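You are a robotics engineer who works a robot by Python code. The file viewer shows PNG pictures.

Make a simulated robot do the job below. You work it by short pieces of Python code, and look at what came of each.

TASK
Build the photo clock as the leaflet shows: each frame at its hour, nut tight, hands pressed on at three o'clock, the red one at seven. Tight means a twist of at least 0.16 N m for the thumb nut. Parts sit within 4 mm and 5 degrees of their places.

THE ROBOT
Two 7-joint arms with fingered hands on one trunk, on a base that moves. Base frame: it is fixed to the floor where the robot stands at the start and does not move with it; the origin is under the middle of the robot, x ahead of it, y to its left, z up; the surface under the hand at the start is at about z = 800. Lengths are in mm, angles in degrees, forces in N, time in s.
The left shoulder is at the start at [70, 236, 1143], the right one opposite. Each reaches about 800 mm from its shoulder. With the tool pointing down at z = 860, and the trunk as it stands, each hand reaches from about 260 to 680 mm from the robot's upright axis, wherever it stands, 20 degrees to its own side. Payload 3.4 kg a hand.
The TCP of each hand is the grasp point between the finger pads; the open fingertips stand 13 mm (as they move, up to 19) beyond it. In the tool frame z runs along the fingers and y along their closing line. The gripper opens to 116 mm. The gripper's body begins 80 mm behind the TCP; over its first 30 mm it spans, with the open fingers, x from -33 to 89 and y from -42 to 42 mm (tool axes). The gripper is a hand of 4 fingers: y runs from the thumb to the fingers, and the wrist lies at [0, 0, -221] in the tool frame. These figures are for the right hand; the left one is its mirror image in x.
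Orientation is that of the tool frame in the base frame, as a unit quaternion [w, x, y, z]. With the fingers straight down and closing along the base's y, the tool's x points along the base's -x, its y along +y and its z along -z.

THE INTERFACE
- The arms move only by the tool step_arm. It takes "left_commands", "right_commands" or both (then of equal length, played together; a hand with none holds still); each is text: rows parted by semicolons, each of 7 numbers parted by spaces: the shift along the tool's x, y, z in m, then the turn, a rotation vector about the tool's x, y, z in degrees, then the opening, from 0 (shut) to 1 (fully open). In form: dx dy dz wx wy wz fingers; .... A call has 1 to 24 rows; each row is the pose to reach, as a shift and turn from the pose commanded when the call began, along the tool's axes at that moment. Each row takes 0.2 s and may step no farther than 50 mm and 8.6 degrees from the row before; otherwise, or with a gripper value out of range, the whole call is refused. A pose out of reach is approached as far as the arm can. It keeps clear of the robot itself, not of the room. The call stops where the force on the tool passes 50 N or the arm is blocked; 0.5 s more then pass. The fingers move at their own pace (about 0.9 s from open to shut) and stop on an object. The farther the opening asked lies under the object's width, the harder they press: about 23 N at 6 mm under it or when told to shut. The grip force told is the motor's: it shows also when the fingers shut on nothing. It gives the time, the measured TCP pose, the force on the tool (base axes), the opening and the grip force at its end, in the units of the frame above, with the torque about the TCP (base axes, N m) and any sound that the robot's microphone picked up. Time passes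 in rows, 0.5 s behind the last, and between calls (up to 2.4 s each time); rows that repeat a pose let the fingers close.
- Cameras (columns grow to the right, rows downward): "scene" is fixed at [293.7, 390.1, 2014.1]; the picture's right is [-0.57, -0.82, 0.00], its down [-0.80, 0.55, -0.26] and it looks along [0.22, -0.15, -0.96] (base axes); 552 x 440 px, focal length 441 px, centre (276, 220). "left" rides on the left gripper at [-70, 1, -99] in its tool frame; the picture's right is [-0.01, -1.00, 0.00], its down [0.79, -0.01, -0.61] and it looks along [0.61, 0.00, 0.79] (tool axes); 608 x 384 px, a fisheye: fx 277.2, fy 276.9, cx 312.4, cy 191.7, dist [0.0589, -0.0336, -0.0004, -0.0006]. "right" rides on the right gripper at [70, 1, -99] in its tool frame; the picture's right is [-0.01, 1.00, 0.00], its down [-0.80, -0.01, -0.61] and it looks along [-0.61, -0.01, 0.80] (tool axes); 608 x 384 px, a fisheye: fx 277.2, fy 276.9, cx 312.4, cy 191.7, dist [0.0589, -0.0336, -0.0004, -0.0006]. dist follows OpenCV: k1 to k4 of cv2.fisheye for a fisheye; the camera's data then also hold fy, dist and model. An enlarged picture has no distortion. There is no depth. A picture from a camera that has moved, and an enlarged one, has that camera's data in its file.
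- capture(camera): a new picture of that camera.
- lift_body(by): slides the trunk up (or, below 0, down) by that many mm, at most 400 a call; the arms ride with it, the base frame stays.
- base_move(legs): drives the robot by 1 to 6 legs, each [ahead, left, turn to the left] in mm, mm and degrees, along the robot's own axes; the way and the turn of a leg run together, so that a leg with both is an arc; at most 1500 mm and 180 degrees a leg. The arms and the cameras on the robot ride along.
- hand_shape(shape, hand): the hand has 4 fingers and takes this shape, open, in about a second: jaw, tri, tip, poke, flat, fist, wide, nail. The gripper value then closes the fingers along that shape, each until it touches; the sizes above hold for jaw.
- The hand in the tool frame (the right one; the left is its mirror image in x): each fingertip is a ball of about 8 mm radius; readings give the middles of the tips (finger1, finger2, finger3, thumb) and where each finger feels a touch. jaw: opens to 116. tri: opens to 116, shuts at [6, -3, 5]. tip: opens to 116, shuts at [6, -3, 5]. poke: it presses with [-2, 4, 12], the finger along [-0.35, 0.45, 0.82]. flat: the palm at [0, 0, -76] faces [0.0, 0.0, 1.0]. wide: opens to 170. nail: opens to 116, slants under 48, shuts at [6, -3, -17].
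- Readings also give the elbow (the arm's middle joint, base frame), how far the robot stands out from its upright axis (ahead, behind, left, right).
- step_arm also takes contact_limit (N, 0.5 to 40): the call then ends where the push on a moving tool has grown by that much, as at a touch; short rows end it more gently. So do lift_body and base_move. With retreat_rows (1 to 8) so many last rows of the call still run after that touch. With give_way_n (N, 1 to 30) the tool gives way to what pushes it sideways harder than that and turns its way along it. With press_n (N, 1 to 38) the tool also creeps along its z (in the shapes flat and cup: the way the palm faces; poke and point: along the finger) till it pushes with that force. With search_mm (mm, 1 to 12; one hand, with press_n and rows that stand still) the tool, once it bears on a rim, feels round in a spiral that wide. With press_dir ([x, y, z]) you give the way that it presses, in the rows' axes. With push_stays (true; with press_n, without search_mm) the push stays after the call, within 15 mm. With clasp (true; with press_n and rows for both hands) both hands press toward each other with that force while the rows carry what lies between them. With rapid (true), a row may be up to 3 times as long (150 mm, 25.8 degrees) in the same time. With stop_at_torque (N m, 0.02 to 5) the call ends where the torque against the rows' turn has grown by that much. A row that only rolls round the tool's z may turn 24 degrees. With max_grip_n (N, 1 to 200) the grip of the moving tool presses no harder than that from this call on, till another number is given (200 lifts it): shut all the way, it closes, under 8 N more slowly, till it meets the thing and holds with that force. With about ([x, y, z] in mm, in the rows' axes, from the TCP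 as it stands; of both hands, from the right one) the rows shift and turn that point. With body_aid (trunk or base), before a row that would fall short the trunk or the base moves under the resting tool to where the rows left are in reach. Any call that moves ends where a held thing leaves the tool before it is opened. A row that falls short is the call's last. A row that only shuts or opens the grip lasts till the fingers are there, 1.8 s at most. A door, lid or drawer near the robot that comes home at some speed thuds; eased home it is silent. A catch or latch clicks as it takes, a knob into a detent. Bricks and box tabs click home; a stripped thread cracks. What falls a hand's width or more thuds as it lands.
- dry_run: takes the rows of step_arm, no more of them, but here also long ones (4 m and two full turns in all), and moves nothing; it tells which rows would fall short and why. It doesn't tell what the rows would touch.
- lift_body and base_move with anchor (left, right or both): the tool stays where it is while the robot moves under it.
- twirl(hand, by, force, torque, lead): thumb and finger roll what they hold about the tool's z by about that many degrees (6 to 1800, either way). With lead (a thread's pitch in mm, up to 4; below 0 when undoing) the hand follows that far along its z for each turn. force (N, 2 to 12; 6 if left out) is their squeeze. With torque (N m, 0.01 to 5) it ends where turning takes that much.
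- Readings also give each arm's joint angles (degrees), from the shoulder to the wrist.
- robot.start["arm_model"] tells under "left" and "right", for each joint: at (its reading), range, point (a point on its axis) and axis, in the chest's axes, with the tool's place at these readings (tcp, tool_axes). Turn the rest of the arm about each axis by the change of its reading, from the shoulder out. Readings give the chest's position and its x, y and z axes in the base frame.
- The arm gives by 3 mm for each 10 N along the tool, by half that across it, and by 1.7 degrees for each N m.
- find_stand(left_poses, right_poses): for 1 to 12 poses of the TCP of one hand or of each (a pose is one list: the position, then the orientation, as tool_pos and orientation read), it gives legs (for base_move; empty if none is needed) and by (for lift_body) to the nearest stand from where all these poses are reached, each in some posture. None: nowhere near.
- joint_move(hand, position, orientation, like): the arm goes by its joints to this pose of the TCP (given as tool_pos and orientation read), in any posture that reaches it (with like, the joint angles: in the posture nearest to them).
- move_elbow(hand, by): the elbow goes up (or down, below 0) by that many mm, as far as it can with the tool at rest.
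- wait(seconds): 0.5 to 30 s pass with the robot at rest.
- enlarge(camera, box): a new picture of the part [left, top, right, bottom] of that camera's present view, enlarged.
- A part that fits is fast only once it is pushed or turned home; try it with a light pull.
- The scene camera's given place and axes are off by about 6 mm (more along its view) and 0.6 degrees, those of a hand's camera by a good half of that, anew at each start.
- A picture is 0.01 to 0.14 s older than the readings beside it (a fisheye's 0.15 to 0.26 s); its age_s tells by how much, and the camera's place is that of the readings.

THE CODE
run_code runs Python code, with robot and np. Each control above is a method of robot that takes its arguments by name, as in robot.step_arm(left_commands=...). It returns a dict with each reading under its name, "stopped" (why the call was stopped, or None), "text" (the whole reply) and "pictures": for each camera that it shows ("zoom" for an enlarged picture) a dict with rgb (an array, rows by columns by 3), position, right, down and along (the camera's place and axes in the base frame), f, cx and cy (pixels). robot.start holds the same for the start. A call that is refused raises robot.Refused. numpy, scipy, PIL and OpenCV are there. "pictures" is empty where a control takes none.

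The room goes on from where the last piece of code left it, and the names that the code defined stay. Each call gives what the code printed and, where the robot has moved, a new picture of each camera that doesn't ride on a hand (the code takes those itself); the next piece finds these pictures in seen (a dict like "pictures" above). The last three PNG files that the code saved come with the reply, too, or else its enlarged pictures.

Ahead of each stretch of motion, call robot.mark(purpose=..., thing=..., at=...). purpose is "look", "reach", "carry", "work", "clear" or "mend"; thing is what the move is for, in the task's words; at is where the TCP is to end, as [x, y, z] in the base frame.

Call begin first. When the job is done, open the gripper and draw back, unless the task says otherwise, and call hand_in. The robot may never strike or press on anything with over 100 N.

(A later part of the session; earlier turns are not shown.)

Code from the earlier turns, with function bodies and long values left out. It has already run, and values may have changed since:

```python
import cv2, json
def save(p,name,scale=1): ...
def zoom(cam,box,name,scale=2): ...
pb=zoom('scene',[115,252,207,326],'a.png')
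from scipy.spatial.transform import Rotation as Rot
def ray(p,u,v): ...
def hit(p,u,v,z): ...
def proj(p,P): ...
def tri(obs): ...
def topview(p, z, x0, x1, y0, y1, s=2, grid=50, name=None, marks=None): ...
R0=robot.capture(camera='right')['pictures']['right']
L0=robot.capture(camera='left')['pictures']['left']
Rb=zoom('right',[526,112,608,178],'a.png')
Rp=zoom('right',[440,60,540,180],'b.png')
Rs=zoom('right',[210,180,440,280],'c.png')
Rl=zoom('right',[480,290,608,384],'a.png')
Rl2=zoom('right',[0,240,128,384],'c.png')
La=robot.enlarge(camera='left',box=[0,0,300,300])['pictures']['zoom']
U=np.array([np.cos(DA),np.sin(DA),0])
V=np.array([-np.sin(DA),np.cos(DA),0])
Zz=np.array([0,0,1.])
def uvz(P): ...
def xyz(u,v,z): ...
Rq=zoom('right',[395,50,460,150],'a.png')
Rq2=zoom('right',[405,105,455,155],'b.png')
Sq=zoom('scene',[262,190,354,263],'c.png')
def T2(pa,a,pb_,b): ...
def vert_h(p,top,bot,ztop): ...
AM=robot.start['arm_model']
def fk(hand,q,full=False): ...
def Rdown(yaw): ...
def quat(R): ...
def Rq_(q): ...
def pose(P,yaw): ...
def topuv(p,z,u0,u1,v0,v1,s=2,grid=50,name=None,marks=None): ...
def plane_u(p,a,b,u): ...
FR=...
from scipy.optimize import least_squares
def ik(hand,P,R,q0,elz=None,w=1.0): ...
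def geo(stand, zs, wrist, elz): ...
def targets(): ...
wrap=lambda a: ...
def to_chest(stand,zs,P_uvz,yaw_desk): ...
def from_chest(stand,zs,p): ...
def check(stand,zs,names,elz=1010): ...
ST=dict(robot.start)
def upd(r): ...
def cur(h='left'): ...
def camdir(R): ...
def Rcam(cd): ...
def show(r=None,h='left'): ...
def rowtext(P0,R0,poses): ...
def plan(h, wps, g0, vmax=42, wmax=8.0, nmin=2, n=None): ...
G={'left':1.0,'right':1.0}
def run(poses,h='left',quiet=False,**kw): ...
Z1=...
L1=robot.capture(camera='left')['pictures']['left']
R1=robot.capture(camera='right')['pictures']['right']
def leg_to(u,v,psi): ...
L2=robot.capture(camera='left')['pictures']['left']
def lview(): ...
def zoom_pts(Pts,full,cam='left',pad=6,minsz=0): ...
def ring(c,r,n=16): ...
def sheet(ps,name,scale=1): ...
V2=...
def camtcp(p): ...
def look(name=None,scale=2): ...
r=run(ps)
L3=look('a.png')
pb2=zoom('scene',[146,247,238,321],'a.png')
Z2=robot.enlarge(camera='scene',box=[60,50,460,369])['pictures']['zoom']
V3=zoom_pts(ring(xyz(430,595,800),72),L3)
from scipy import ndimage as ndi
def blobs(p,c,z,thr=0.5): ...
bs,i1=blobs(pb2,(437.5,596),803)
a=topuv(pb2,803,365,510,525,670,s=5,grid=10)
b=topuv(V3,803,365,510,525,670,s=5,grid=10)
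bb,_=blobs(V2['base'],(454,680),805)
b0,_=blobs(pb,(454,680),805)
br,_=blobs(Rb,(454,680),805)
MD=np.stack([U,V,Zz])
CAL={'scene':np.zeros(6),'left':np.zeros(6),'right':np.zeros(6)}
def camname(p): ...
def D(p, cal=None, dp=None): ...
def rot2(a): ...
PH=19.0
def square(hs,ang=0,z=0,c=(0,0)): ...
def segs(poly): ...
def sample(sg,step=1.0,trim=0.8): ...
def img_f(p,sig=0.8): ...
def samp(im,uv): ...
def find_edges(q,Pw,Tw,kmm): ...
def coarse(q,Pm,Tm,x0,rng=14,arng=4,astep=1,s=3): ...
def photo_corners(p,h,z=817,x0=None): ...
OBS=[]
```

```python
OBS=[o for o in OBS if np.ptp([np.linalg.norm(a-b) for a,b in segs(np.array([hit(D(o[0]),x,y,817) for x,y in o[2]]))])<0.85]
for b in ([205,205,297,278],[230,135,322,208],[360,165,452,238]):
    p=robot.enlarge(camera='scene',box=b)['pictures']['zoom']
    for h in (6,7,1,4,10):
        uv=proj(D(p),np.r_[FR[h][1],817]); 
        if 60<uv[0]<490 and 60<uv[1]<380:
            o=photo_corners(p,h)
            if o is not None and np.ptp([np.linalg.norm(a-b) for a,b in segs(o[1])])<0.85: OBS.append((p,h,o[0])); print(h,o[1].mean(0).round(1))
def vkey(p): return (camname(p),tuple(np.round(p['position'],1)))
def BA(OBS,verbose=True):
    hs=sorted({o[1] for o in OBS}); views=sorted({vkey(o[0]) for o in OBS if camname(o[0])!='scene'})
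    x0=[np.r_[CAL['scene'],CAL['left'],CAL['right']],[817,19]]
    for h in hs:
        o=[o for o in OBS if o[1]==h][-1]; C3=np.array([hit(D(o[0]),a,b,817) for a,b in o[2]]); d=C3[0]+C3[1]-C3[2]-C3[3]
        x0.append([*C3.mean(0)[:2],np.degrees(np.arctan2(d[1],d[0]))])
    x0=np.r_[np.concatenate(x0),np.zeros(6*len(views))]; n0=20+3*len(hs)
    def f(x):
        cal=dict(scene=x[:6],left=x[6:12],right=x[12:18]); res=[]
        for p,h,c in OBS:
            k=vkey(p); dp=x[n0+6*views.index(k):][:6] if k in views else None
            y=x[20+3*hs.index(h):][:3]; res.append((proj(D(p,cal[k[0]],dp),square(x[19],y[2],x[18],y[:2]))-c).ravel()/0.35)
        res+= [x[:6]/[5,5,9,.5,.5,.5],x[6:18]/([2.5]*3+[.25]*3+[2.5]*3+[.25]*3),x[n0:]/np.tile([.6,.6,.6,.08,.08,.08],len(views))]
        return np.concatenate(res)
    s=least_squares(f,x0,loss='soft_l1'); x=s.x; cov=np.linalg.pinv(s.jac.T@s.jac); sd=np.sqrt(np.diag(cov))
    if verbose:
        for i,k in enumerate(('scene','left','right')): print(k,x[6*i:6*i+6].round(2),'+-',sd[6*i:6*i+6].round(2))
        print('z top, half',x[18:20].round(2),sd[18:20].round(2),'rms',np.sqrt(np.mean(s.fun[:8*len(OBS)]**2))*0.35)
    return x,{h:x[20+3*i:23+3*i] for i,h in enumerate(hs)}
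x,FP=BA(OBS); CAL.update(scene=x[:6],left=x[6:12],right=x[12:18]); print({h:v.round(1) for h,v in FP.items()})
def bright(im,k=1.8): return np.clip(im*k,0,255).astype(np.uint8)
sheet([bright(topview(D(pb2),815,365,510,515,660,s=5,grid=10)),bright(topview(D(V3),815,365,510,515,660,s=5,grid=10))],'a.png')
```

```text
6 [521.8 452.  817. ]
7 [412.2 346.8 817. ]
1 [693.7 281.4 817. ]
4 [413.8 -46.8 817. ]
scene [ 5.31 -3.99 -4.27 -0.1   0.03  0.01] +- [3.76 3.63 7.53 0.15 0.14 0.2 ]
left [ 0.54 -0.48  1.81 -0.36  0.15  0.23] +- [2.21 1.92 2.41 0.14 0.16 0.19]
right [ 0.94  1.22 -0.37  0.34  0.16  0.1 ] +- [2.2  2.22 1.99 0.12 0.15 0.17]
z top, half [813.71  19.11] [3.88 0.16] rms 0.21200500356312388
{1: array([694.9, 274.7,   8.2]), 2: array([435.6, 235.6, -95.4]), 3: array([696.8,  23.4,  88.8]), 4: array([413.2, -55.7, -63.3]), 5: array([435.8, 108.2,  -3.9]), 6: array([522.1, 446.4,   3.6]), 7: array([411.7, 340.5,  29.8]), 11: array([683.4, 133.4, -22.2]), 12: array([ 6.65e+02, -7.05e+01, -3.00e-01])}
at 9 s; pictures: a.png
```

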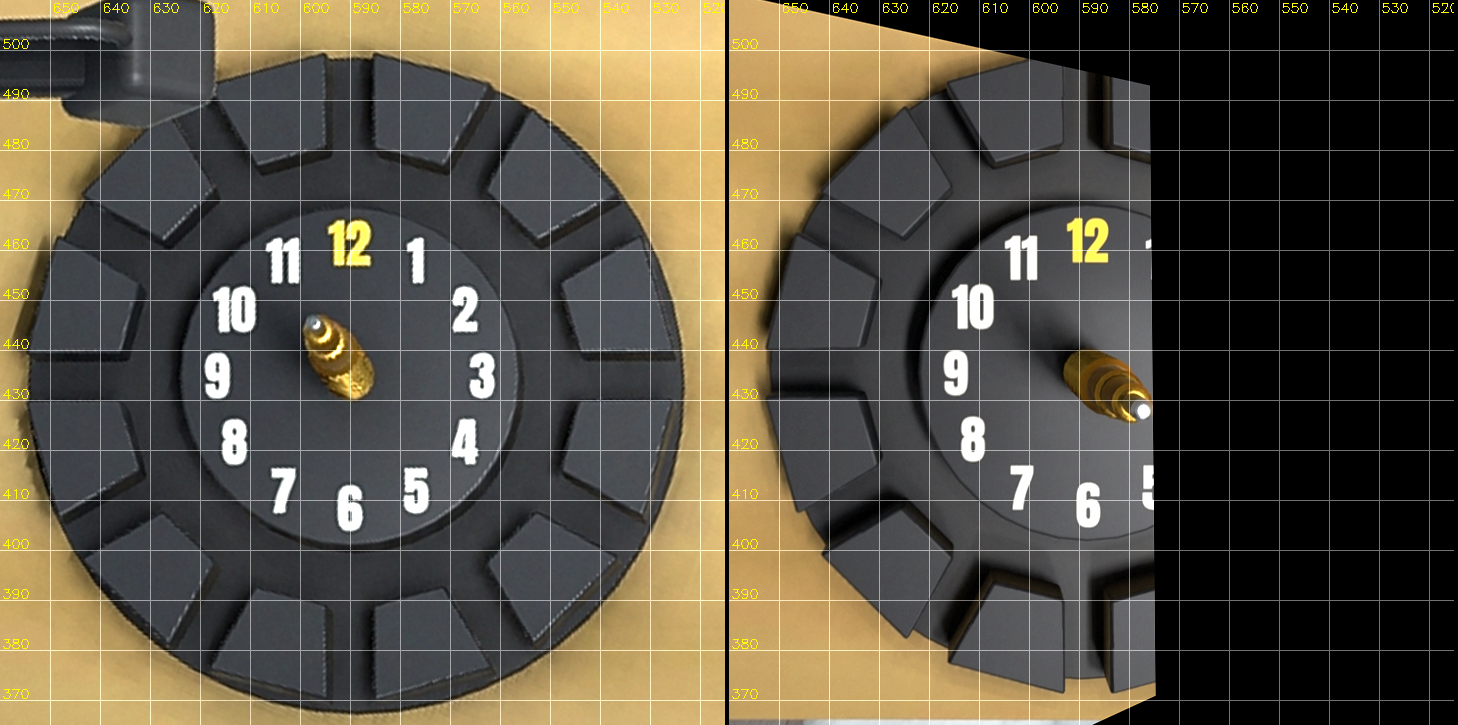

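```python
def mark(purpose,thing,p): robot.mark(purpose=purpose,thing=thing,at=[float(round(v,1)) for v in xyz(*p)])
mark('reach','clock base',(435.3,589,814))
ps=plan('left',[(xyz(438,600,850),0,0.88),(xyz(435.3,589,828),0,0.82)],G['left'],vmax=35)
r=run(ps); print(ST['left_fingertips'])
L4=look('a.png')
V4=zoom_pts(ring(xyz(435,589,815),70),L4); 
sheet([V4,bright(topview(D(V4),815,365,510,515,660,s=5,grid=10))],'b.png')
```

```text
t=10.9 stop=None uvz=[436.18 586.23 828.8 ] cd=-89.95 tilt=0.26 w=139.2 gf=0.0 F=[-0.7, 0.5, 0.8] T=[0.0, -0.01, -0.01]
   q [54.6, 127.6, -92.9, 111.0, 101.0, -53.5, -0.5] elbow [ 188.  559. 1228.] chest z 1143.5
   | left joints allow a turn about the tool's z of: [170.0, -210.0]
[[-18.9, 72.9, -0.2], [19.2, 72.9, 0.7], [18.9, -74.3, -0.9], [-18.9, -75.7, -1.7]]
cam-implied tcp [434.59 586.67 828.47] cd -89.9 tilt [ 0.21 -0.15] | read [436.18 586.23 828.8 ] -89.95 [ 0.06 -0.25]
at 11 s; pictures: scene, a.png, b.png
```

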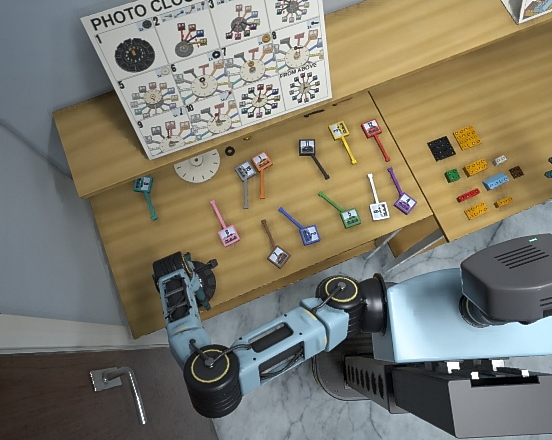

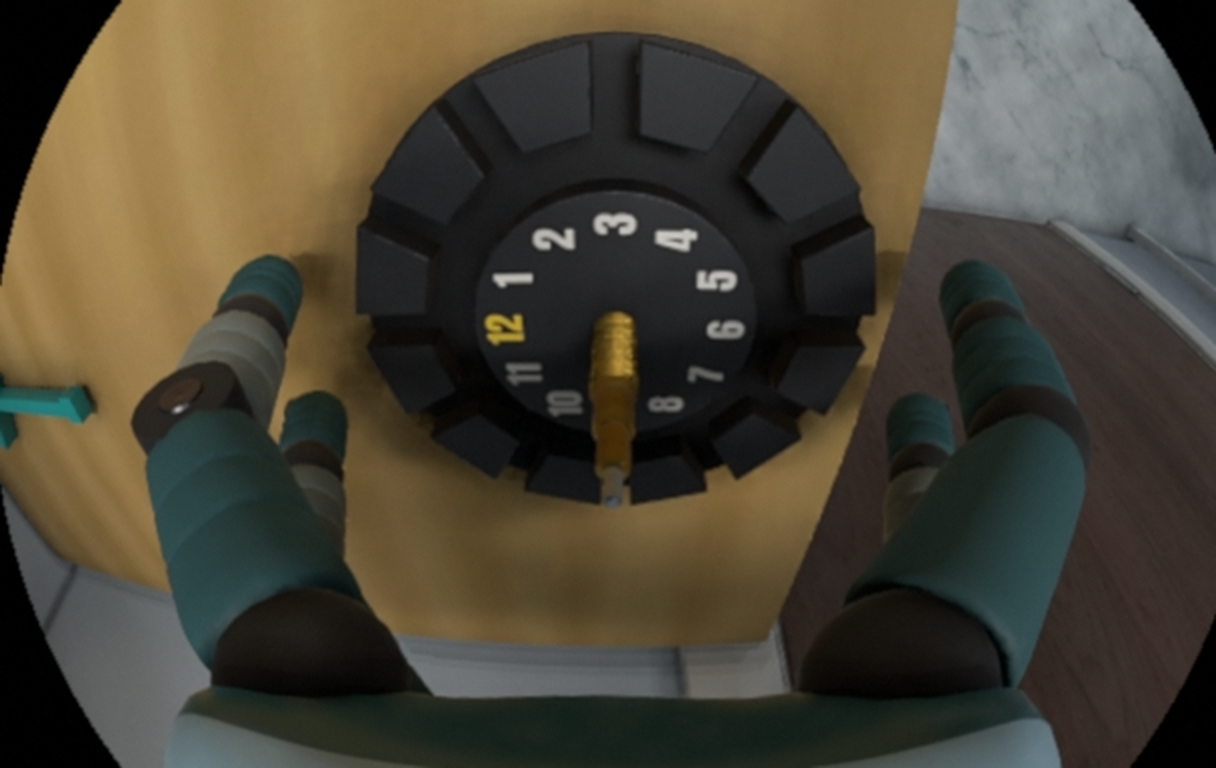

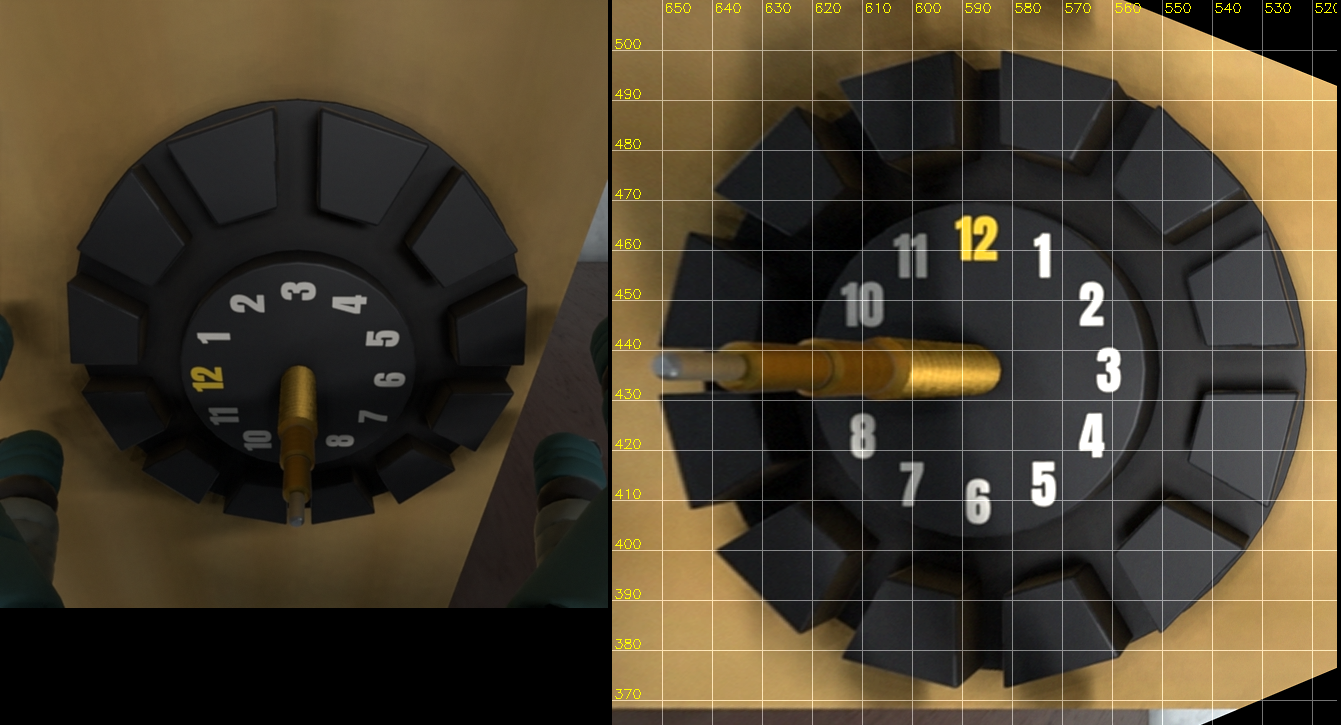

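```python
def rel(steps,g=None,h='left',quiet=False,**kw):
    # steps: list of (du,dv,dz,dyaw[,g]) from the commanded pose, desk axes
    P0,R0=cur(h); ps=[]
    for s in steps:
        ps.append((P0+xyz(*s[:3]),rot2(s[3])@R0,s[4] if len(s)>4 else (G[h] if g is None else g)))
    return run(ps,h,quiet,**kw)
r=rel([(0.5,0.5,-5*i,0) for i in range(1,4)]+[(0.5,0.5,-15-2*i,0) for i in range(1,6)],contact_limit=2.0); print(ST['left_fingertips'])
L5=look()
```

```text
t=13.3 stop=stopped in row 8 (left hand): the force on the tool changed by as much as was asked; the commanded pose now lies on the row's line, as far along as the tool got uvz=[434.84 587.79 806.1 ] cd=-89.95 tilt=0.26 w=140.9 gf=0.1 F=[0.0, -0.6, 0.0] T=[0.02, -0.02, 0.01]
   q [54.2, 124.5, -96.1, 109.0, 100.0, -49.9, -0.1] elbow [ 201.  560. 1217.] chest z 1143.5
   | left_touch: [-, -, [19.3, -77.6, 4.9], -]
   | left joints allow a turn about the tool's z of: [170.0, -210.0]
   | stopped in row 8 (left hand): the force on the tool changed by as much as was asked; the commanded pose now lies on the row's line, as far along as the tool got
[[-19.1, 78.2, -3.0], [18.5, 78.2, -2.2], [18.6, -77.2, -1.1], [-19.1, -76.6, -3.3]]
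cam-implied tcp [435.22 587.93 805.56] cd -89.87 tilt [ 0.16 -0.15] | read [434.84 587.79 806.1 ] -89.95 [ 0.06 -0.25]
at 13 s; pictures: scene
```

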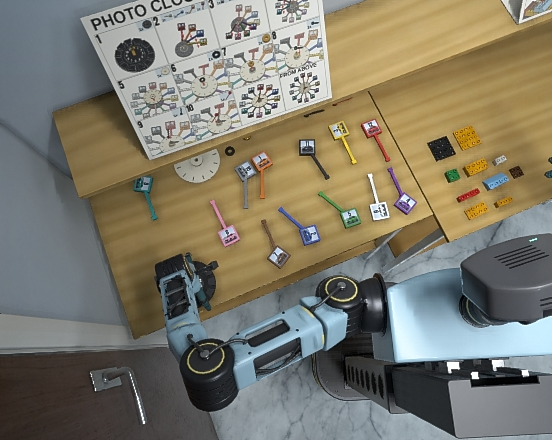

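```python
r=rel([(0,0,5,0,0.79),(0,0,6.5,0,0.74),(0,0,6.5,0,0.62),(0,0,6.5,0,0.62)],max_grip_n=15); print(ST['left_fingertips'])
L6=look('a.png',1.5)
V6=zoom_pts(ring(xyz(435,587,815),70),L6); 
sheet([V6,bright(topview(D(V6),814,365,510,515,660,s=5,grid=10))],'b.png')
```

```text
t=14.3 stop=stopped in row 2 (left hand): the held thing left the tool; the commanded pose is now the measured one uvz=[436.15 588.37 810.  ] cd=-89.95 tilt=0.26 w=113.6 gf=15.1 F=[0.6, 0.6, 5.2] T=[-0.01, 0.08, -0.01]
   q [54.2, 125.1, -95.4, 109.3, 100.4, -50.7, -0.4] elbow [ 197.  560. 1217.] chest z 1144.1
   | left_touch: [[-16.7, 60.1, -0.5], [17.1, 60.8, -1.4], [17.5, -62.8, -1.6], [-18.0, -61.2, -0.8]]
   | left joints allow a turn about the tool's z of: [170.0, -210.0]
   | stopped in row 2 (left hand): the held thing left the tool; the commanded pose is now the measured one
[[-19.3, 66.4, 3.9], [18.9, 66.5, 3.0], [18.6, -69.0, 1.9], [-18.0, -68.2, 2.7]]
cam-implied tcp [434.84 588.8  809.67] cd -89.93 tilt [ 0.12 -0.3 ] | read [436.15 588.37 810.  ] -89.95 [ 0.06 -0.25]
at 14 s; pictures: scene, a.png, b.png
```

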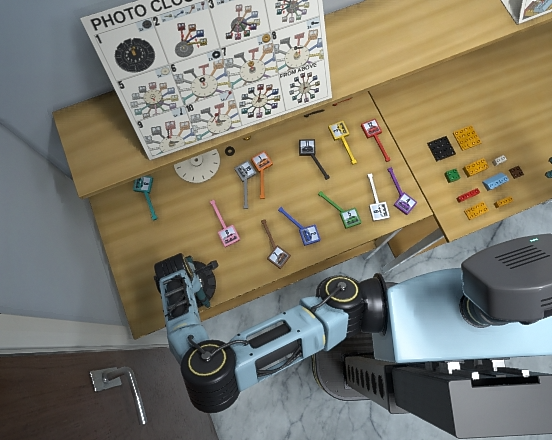

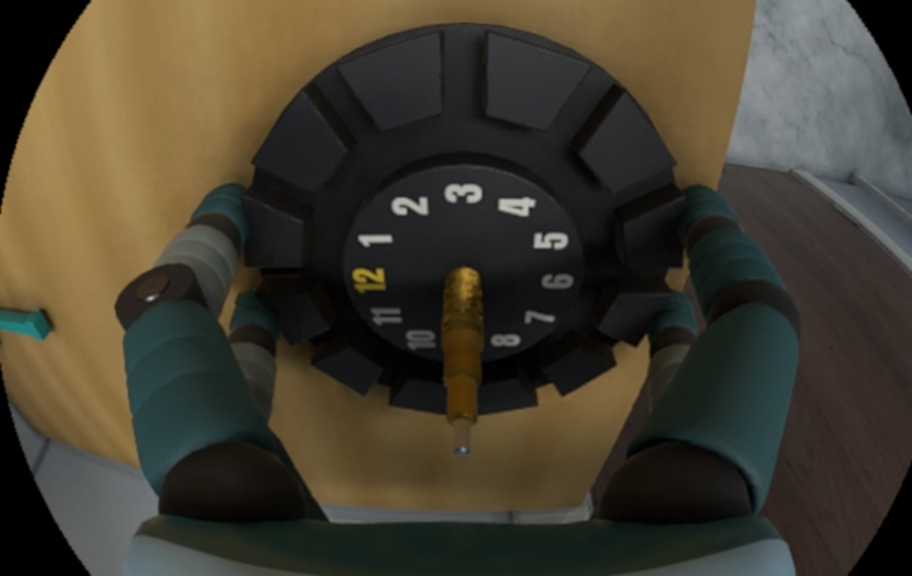

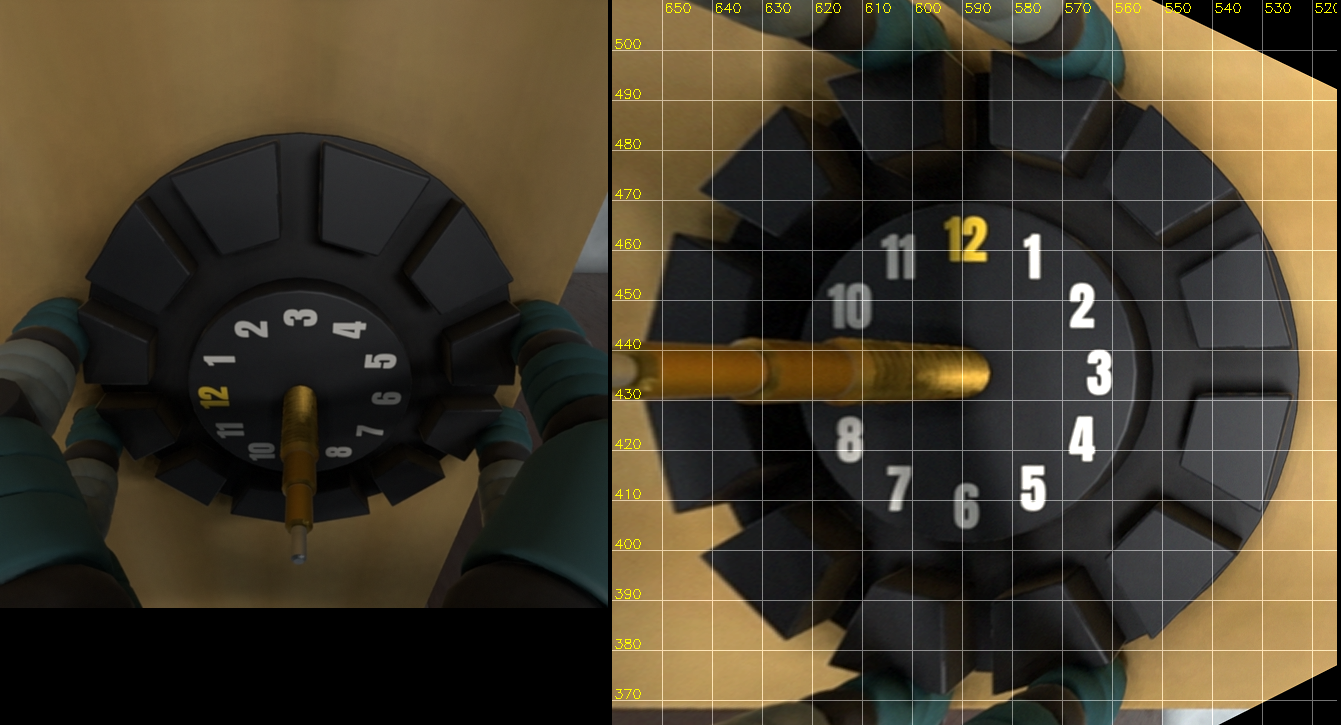

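```python
mark('carry','clock base',(536,555,811))
G['left']=0.6
P0=uvz(cur()[0])
ps=plan('left',[(xyz(P0[0]+3,P0[1]-1,822),0,0.6),(xyz(490,570,828),0,0.6),(xyz(536,555,820),0,0.6)],0.6,vmax=20)
r=run(ps); print(ST['left_fingertips'])
L7=look('a.png',1.5)
```

```text
t=17.1 stop=None uvz=[534.95 554.69 819.6 ] cd=-89.78 tilt=0.11 w=114.3 gf=15.2 F=[0.6, -0.2, -7.8] T=[-0.05, -0.02, 0.02]
   q [52.5, 109.2, -82.1, 98.7, 98.4, -60.9, 8.5] elbow [ 265.  565. 1186.] chest z 1145.1
   | left_touch: [[-17.6, 60.0, 1.0], [16.7, 61.3, -0.2], [16.9, -63.1, 0.9], [-17.4, -61.1, 0.6]]
   | left joints allow a turn about the tool's z of: [180.0, -160.0]
[[-19.3, 66.4, 3.9], [18.6, 67.4, 3.7], [19.2, -69.0, 3.3], [-18.0, -68.2, 2.7]]
cam-implied tcp [535.2  554.69 819.05] cd -89.7 tilt [-0.04  0.05] | read [534.95 554.69 819.6 ] -89.78 [-0.07  0.09]
at 17 s; pictures: scene, a.png
```

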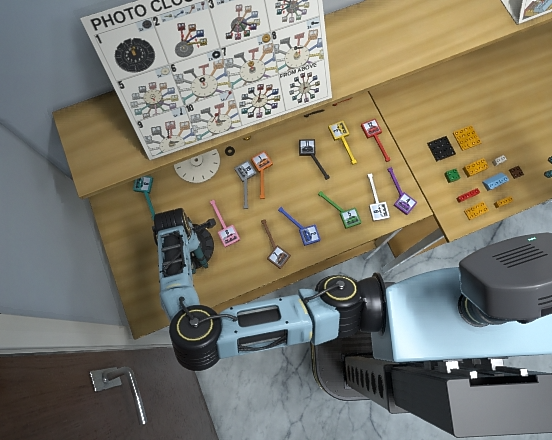

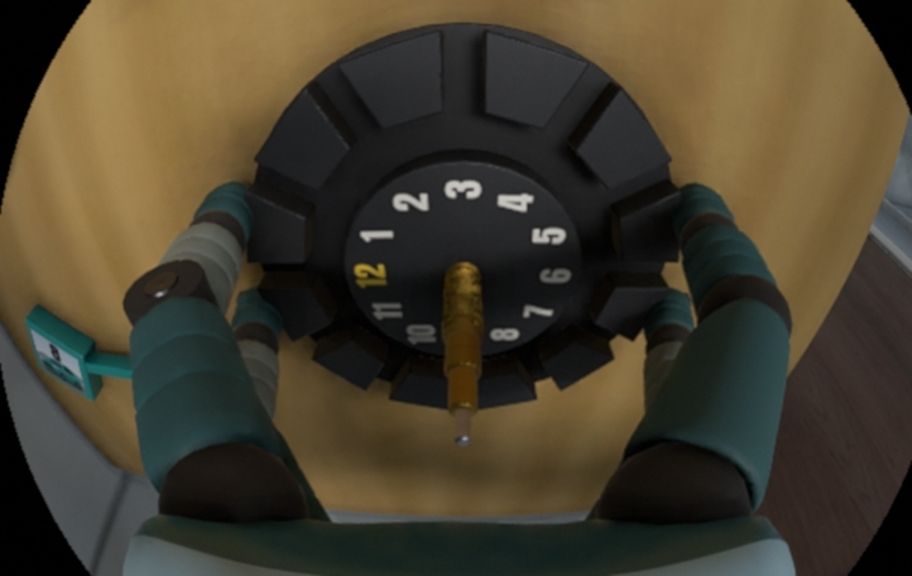

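```python
r=rel([(0.5,0,-2*i,0) for i in range(1,7)],contact_limit=6)
print(ST['left_fingertips'])
if ST['left_contact_force'][2]>-3.5:
    mark('clear','clock base',(536,555,890))
    r=rel([(0,0,0,0,0.84),(0,0,0,0,0.84)])
    L8=look(); V8=zoom_pts(ring(xyz(536,555,815),70),L8)
    sheet([V8,bright(topview(D(V8),814,465,610,485,630,s=5,grid=10))],'b.png')
```

```text
t=18.9 stop=stopped in row 6 (left hand): the force on the tool changed by as much as was asked; the commanded pose now lies on the row's line, as far along as the tool got uvz=[536.81 555.58 813.4 ] cd=-89.78 tilt=0.11 w=114.1 gf=15.2 F=[0.3, 0.2, -7.2] T=[0.03, 0.01, 0.0]
   q [52.1, 108.4, -82.6, 97.9, 98.4, -60.1, 8.4] elbow [ 268.  563. 1182.] chest z 1145.0
   | left_touch: [[-16.6, 60.3, 1.0], [17.4, 60.6, -0.1], [17.3, -63.2, 1.9], [-17.2, -61.9, 1.9]]
   | left joints allow a turn about the tool's z of: [180.0, -160.0]
   | stopped in row 6 (left hand): the force on the tool changed by as much as was asked; the commanded pose now lies on the row's line, as far along as the tool got
[[-19.3, 66.4, 3.9], [18.6, 67.4, 3.7], [19.2, -69.0, 3.3], [-18.0, -68.2, 2.7]]
at 19 s; pictures: scene
```

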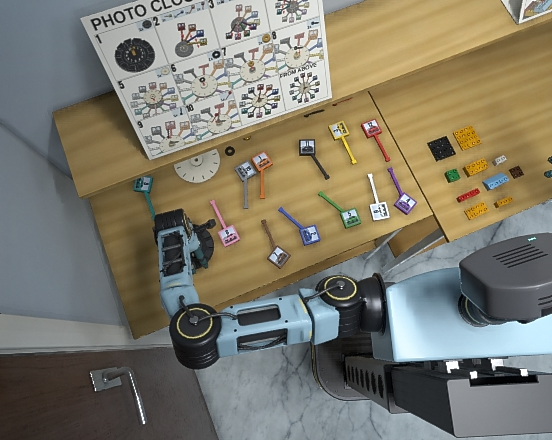

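```python
r=rel([(0,0,-1.2,0,0.6),(0,0,-2.2,0,0.6),(0,0,-2.2,0,0.86),(0,0,-2.2,0,0.86)])
L8=look(); V8=zoom_pts(ring(xyz(536,555,815),70),L8)
sheet([V8,bright(topview(D(V8),814,465,610,485,630,s=5,grid=10))],'b.png')
```

```text
t=20.8 stop=None uvz=[536.86 553.34 809.9 ] cd=-89.78 tilt=0.11 w=146.4 gf=0.1 F=[0.2, -0.1, -0.4] T=[-0.04, -0.01, -0.01]
   q [51.9, 108.1, -82.8, 97.8, 98.2, -59.7, 8.6] elbow [ 268.  563. 1184.] chest z 1144.0
   | left_mean force: [0.25, 0.04, 0.12]
   | left joints allow a turn about the tool's z of: [180.0, -160.0]
cam-implied tcp [535.68 555.27 810.48] cd -89.89 tilt [0.04 0.06] | read [536.86 553.34 809.9 ] -89.78 [-0.07  0.09]
at 21 s; pictures: scene, b.png
```

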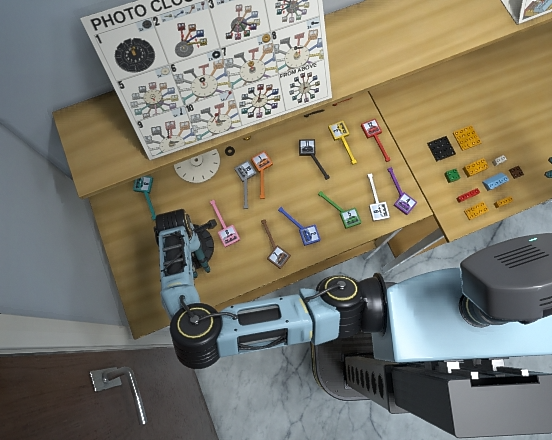

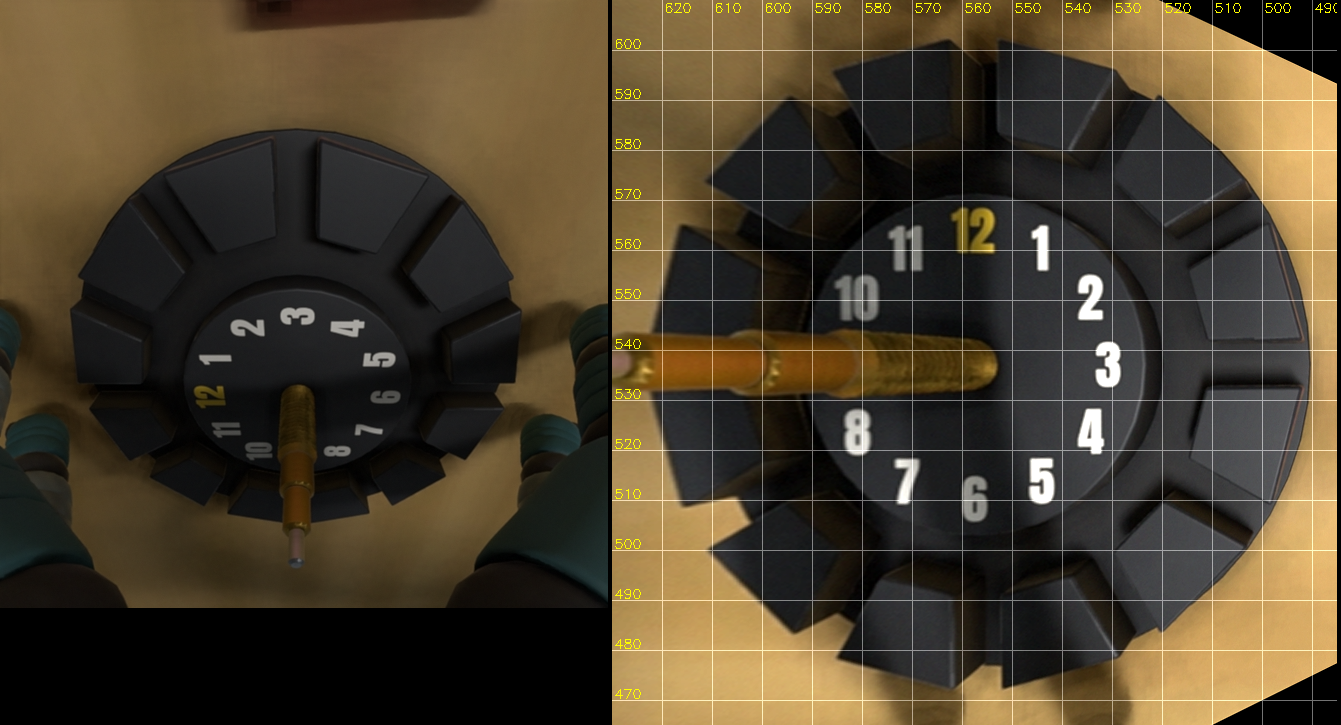

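```python
def simulate(poses,h='left'):
    # rough forecast of the joints by least-motion steps; gives lowest clearance to shelf and wall
    q=np.array(ST[h+'_joint angles'],float); C=np.array(ST['chest position']); A=np.array(ST['chest axes']).T
    t0,R0=fk(h,q); P0,Rr=cur(h); off=A.T@(P0-C)-t0; lo,hi=np.array(AM[h]['range']).T
    worst=(1e9,None); wall=0; qs=[]
    for P,R,g in poses:
        tp=A.T@(P-C)-off; tr=A.T@R
        for it in range(25):
            t,Rt,J=fk(h,q,True); e=np.r_[tp-t,Rot.from_matrix(tr@Rt.T).as_rotvec()*200]
            if np.linalg.norm(e)<0.1: break
            Jm=np.zeros((6,7))
            for i in range(7):
                dq=q.copy(); dq[i]+=0.1; t2,R2=fk(h,dq); Jm[:,i]=np.r_[t2-t,Rot.from_matrix(R2@Rt.T).as_rotvec()*200]/0.1
            d=Jm.T@np.linalg.solve(Jm@Jm.T+0.02*np.eye(6),e); d*=min(1,4/np.abs(d).max()); q=np.clip(q+d,lo,hi)
        J=np.array([uvz(A@(j+off)+C) for j in fk(h,q,True)[2]]); qs.append(q.copy())
        for s in np.linspace(0,1,12):
            X=J[5]*(1-s)+J[3]*s; rad=36 if s<0.7 else 60
            c=np.hypot(max(0,638-X[0]),max(0,1119-X[2],X[2]-1400))-rad
            if c<worst[0]: worst=(c,X.round())
            wall=max(wall,X[1]+rad)
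    qs=np.array(qs)
    print(f'forecast: rows {len(poses)} shelf clearance {worst[0]:.0f} at {worst[1]} max v {wall:.0f} q7 {qs[:,6].min():.0f}..{qs[:,6].max():.0f} end q {q.round()} elbow {J[3].round()} err {np.linalg.norm(e):.1f}')
    return worst[0],qs
mark('reach','frame 6',(575,450,814))
cd0=camdir(cur()[1]); tw=-176.4-cd0
ps=plan('left',[(xyz(537,550,835),0,0.86),(xyz(550,490,852),tw*0.25,0.8),(xyz(574,450,855),tw,0.68)],G['left'],vmax=35)
simulate(ps); r=run(ps)
r=upd(robot.hand_shape(shape='tri',hand='left')); show(r); print(ST['left_fingertips']); G['left']=1
L9=look('a.png',2)
```

```text
forecast: rows 13 shelf clearance 41 at [ 574.  450. 1076.] max v 624 q7 -59..9 end q [ 55. 100. -71. 106.  91. -74. -59.] elbow [ 302.  558. 1162.] err 0.0
t=24.6 stop=None uvz=[572.31 449.32 856.5 ] cd=-176.65 tilt=0.16 w=115.9 gf=0.1 F=[0.1, -0.2, 0.3] T=[0.0, 0.03, -0.01]
   q [52.2, 100.6, -68.7, 106.5, 91.9, -72.7, -59.6] elbow [ 299.  559. 1165.] chest z 1144.0
   | left joints allow a turn about the tool's z of: [110.0, -230.0]
t=25.5 stop=None uvz=[573.87 451.17 855.9 ] cd=-176.65 tilt=0.16 w=115.9 gf=0.1 F=[0.1, -0.8, 1.0] T=[0.02, -0.01, 0.01]
   q [52.2, 100.6, -68.8, 106.4, 91.9, -72.6, -59.7] elbow [ 299.  559. 1165.] chest z 1144.0
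[[-19.4, 66.4, 5.2], [19.4, 66.1, 5.2], [19.4, -66.1, 5.0], [-18.8, -66.3, 4.8]]
cam-implied tcp [573.44 451.74 855.2 ] cd -176.64 tilt [-0.03 -0.19] | read [573.87 451.17 855.9 ] -176.65 [-0.12 -0.11]
at 26 s; pictures: scene, a.png
```

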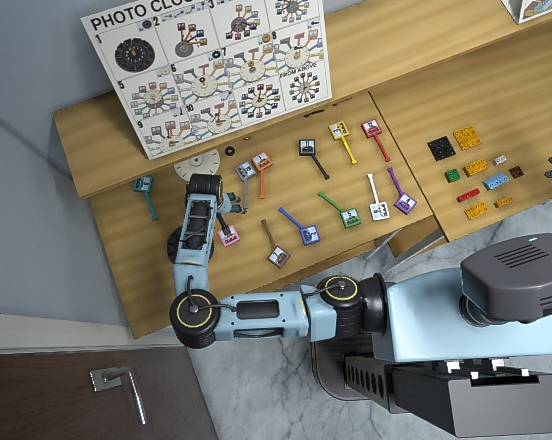

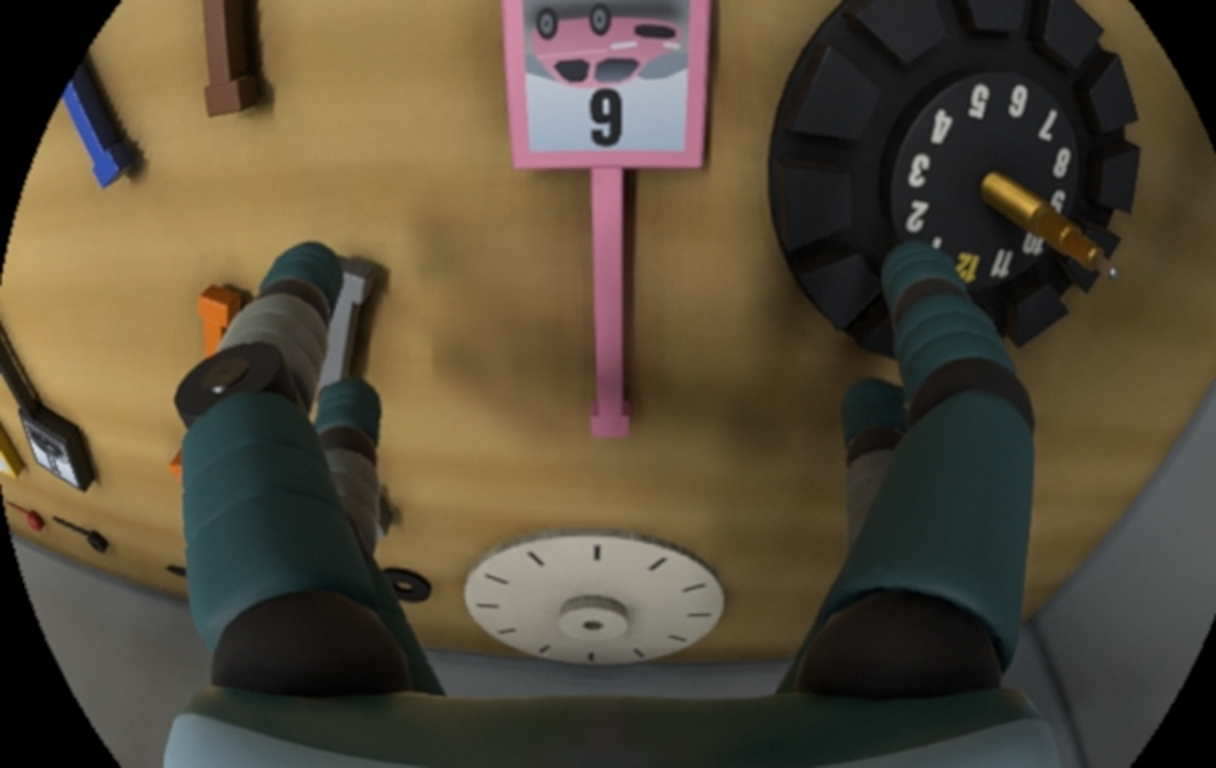

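```python
def zoom_uv(Pts,full,pad=6,minsz=0):
    q=D(full); uv=proj(q,np.array(Pts)); W,H=608,384
    l,t=uv.min(0)-pad; r_,b=uv.max(0)+pad
    box=[int(max(0,l)),int(max(0,t)),int(min(W,np.ceil(r_))),int(min(H,np.ceil(b)))]
    p=robot.enlarge(camera='left',box=box)['pictures']['zoom']; p['cam']='left'; p['t']=ST['t']; p['tcp']=full['tcp']; p['Rt']=full['Rt']; return p
_look=look
def look(name=None,scale=2):
    p=_look(name,scale); p['cam']='left'; return p
L9['cam']='left'
V9=dict(head=zoom_uv(square(26,3.6,814,(522,446)),L9),foot=zoom_uv(ring([620,452,808],25),L9),base=zoom_uv(ring([537,557,812],66),L9),dial=zoom_uv(ring([772,452,805],72),L9))
sheet([V9['head'],V9['foot']],'a.png',1.2); sheet([V9['base'],V9['dial']],'b.png',1.2)
o=photo_corners(V9['head'],6,814,np.array([522,446.4,814,3.6])); print(o)
```

```text
(array([[465.60824483, 460.52484244],
       [136.18474904, 459.57984096],
       [ 94.05230547,  33.56531314],
       [494.42964452,  35.89301733]]), array([[537.29550514, 465.12636982, 814.        ],
       [539.73262246, 426.71615076, 814.        ],
       [501.39892008, 424.36708638, 814.        ],
       [499.00484807, 462.65295313, 814.        ]]))
at 26 s; pictures: a.png, b.png
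```

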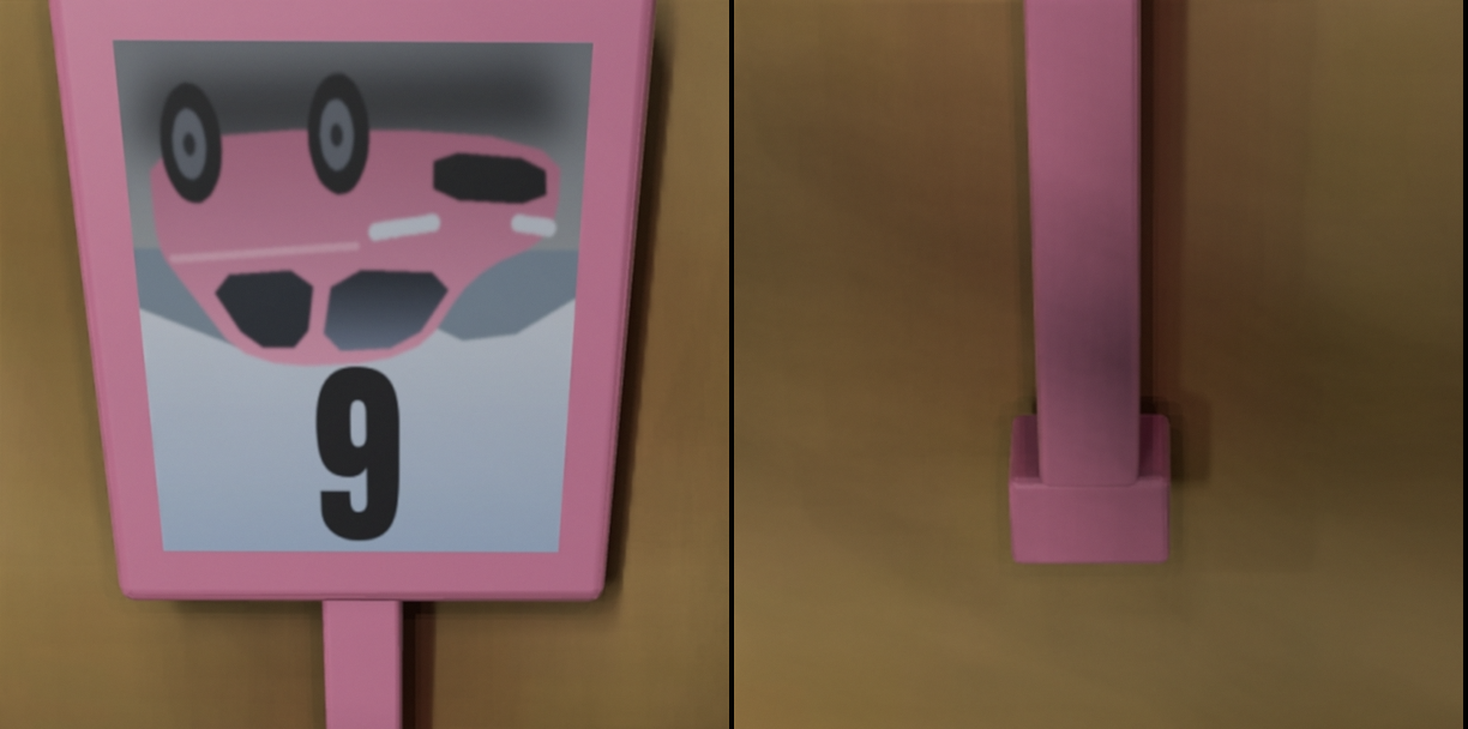

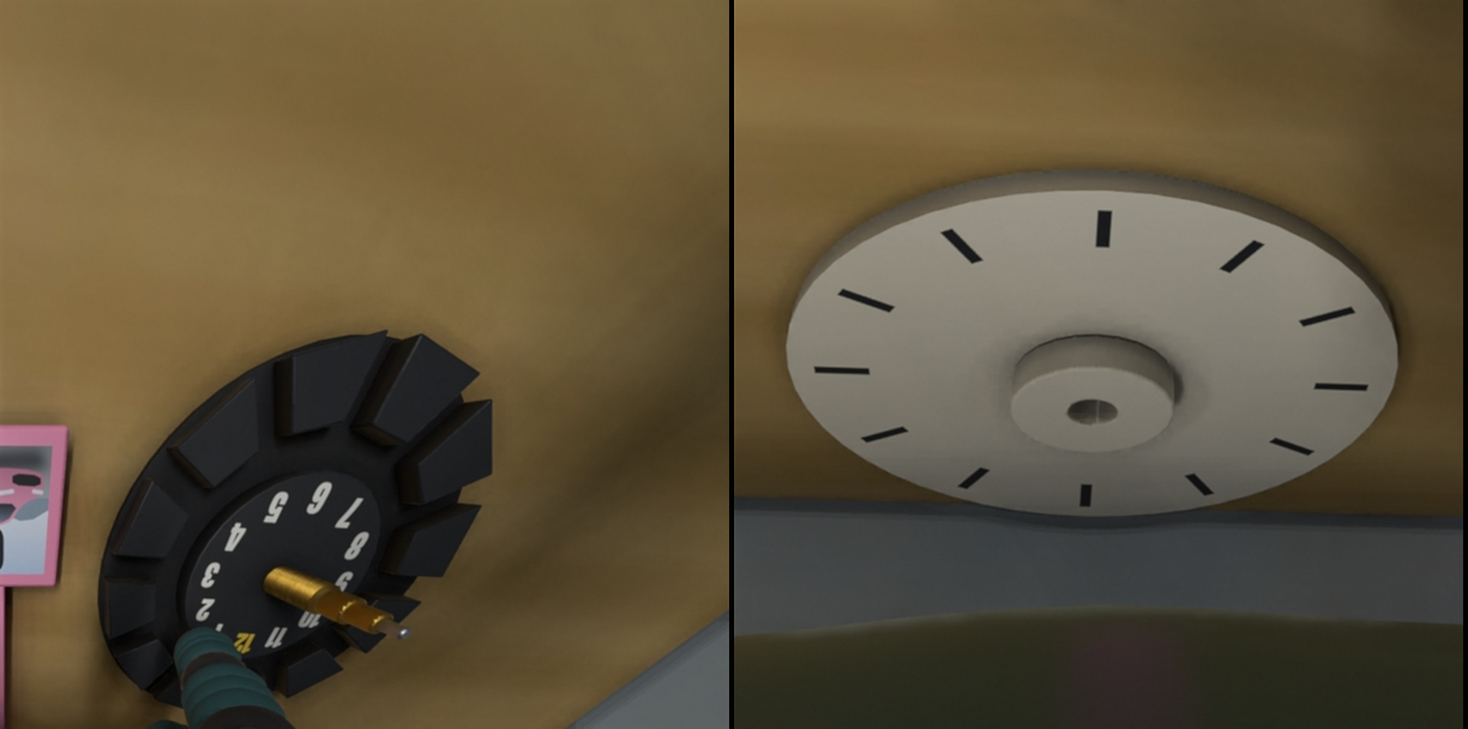

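```python
def numblobs(p,c,yaw=0,z=813.5,S=10):
    q=D(p); im=topview(q,z,c[0]-42,c[0]+42,c[1]-42,c[1]+42,s=S,grid=0).astype(float); g=im[...,:2].mean(2); out={}
    yy,xx=np.mgrid[:g.shape[0],:g.shape[1]]; uu=c[0]+42-(yy+.5)/S; vv=c[1]+42-(xx+.5)/S
    Cc=q['position']; tip=Cc[:2]+(np.array(c[:2])-Cc[:2])*(Cc[2]-z)/(Cc[2]-869); 
    for h in range(1,13):
        a=np.radians(yaw-30*h); m0=np.array(c[:2])+26.5*np.array([np.cos(a),np.sin(a)])
        d=tip-c[:2]; t=np.clip((m0-c[:2])@d/(d@d),0,1)
        if np.linalg.norm(m0-c[:2]-t*d)<12.5: continue
        ok=True
        for it in range(4):
            m=np.hypot(uu-m0[0],vv-m0[1])<(7.0 if it else 6)
            if (g[m]==0).any(): ok=False;break
            lo,hi=np.percentile(g[m],20),np.percentile(g[m],95); w=np.clip((g-lo)/(hi-lo+1e-6)-0.35,0,0.3)/0.3*m
            if hi-lo<25: ok=False;break
            m0=np.array([(uu*w).sum(),(vv*w).sum()])/w.sum()
        if ok: out[h]=(proj(q,np.r_[m0,z]),m0,w.sum()/S/S)
    return out
BOBS=[]
for nm,p,c,k in [('pb',pb,(451.3,672),0),('Rb',Rb,(451,672),0),('V2',V2['base'],(451,672),0),('pb2',pb2,(435,590),1),('V3',V3,(435.5,588),1),('V4',V4,(436,587.5),1),('V8',V8,(537,557.5),2),('V9',V9['base'],(535,556),2)]:
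    b=numblobs(p,np.array(c,float)); print(nm,{h:(tuple((v[1]-c).round(1).tolist()),round(v[2])) for h,v in b.items()}); BOBS.append([p,k,b])
```

```text
pb {1: ((23.0, -10.9), 20), 2: ((13.2, -20.7), 30), 3: ((-0.0, -24.6), 30), 4: ((-13.3, -21.4), 31), 5: ((-23.3, -11.6), 33), 6: ((-27.2, 1.6), 34), 7: ((-23.3, 14.9), 24), 8: ((-14.4, 24.9), 35), 9: ((-1.1, 28.6), 34), 12: ((26.0, 2.5), 49)}
Rb {1: ((23.2, -11.6), 20), 2: ((13.4, -21.4), 30), 3: ((0.2, -25.3), 30), 4: ((-13.1, -22.1), 32), 5: ((-23.1, -12.4), 33), 6: ((-27.0, 0.8), 34), 7: ((-23.1, 14.2), 23), 8: ((-14.2, 24.2), 35), 11: ((22.5, 14.9), 38), 12: ((26.2, 1.8), 51)}
V2 {1: ((23.3, -10.3), 20), 2: ((13.5, -20.1), 30), 3: ((0.2, -24.0), 31), 4: ((-13.1, -20.8), 32), 5: ((-23.1, -11.0), 34), 6: ((-27.0, 2.3), 35), 7: ((-23.1, 15.7), 24), 10: ((12.5, 26.0), 56), 11: ((22.6, 16.5), 40), 12: ((26.3, 3.2), 50)}
pb2 {1: ((23.4, -13.3), 20), 2: ((13.4, -22.9), 30), 3: ((0.1, -26.5), 30), 4: ((-13.1, -23.0), 30), 5: ((-22.8, -13.0), 33), 6: ((-26.5, 0.3), 34), 7: ((-22.2, 13.5), 24), 8: ((-13.1, 23.3), 35), 9: ((0.2, 26.7), 34), 10: ((13.5, 23.0), 54), 11: ((23.4, 13.2), 39), 12: ((26.8, 0.0), 49)}
V3 {6: ((-27.0, 0.0), 34), 7: ((-22.7, 13.3), 23), 8: ((-13.6, 23.2), 35), 9: ((-0.1, 26.6), 34), 10: ((13.2, 22.9), 54), 11: ((23.2, 13.1), 38), 12: ((26.6, -0.2), 49)}
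V4 {1: ((23.4, -13.2), 20), 2: ((13.4, -22.8), 30), 3: ((-0.0, -26.5), 30), 4: ((-13.2, -23.1), 31), 5: ((-23.1, -13.1), 34), 6: ((-26.6, 0.2), 35), 7: ((-22.5, 13.6), 24), 8: ((-13.4, 23.6), 36), 10: ((13.4, 23.3), 57), 11: ((23.4, 13.5), 40), 12: ((26.8, 0.3), 51)}
V8 {1: ((23.7, -13.2), 21), 2: ((13.6, -23.0), 31), 3: ((0.1, -26.7), 32), 4: ((-13.3, -23.2), 32), 5: ((-23.3, -13.1), 35), 6: ((-27.0, 0.4), 36), 7: ((-22.9, 14.0), 25), 8: ((-13.6, 23.9), 38), 10: ((13.6, 23.6), 57), 11: ((23.6, 13.9), 41), 12: ((27.2, 0.1), 47)}
V9 {1: ((18.8, -13.0), 10), 2: ((11.8, -22.5), 34), 3: ((-1.5, -26.1), 34), 4: ((-14.8, -22.7), 34), 5: ((-24.7, -12.8), 36), 6: ((-28.4, 0.6), 37), 7: ((-24.2, 13.9), 26), 8: ((-15.0, 23.8), 39), 11: ((21.9, 13.9), 43), 12: ((24.7, 1.1), 48)}
at 26 s; pictures: none, as the robot has not moved
```

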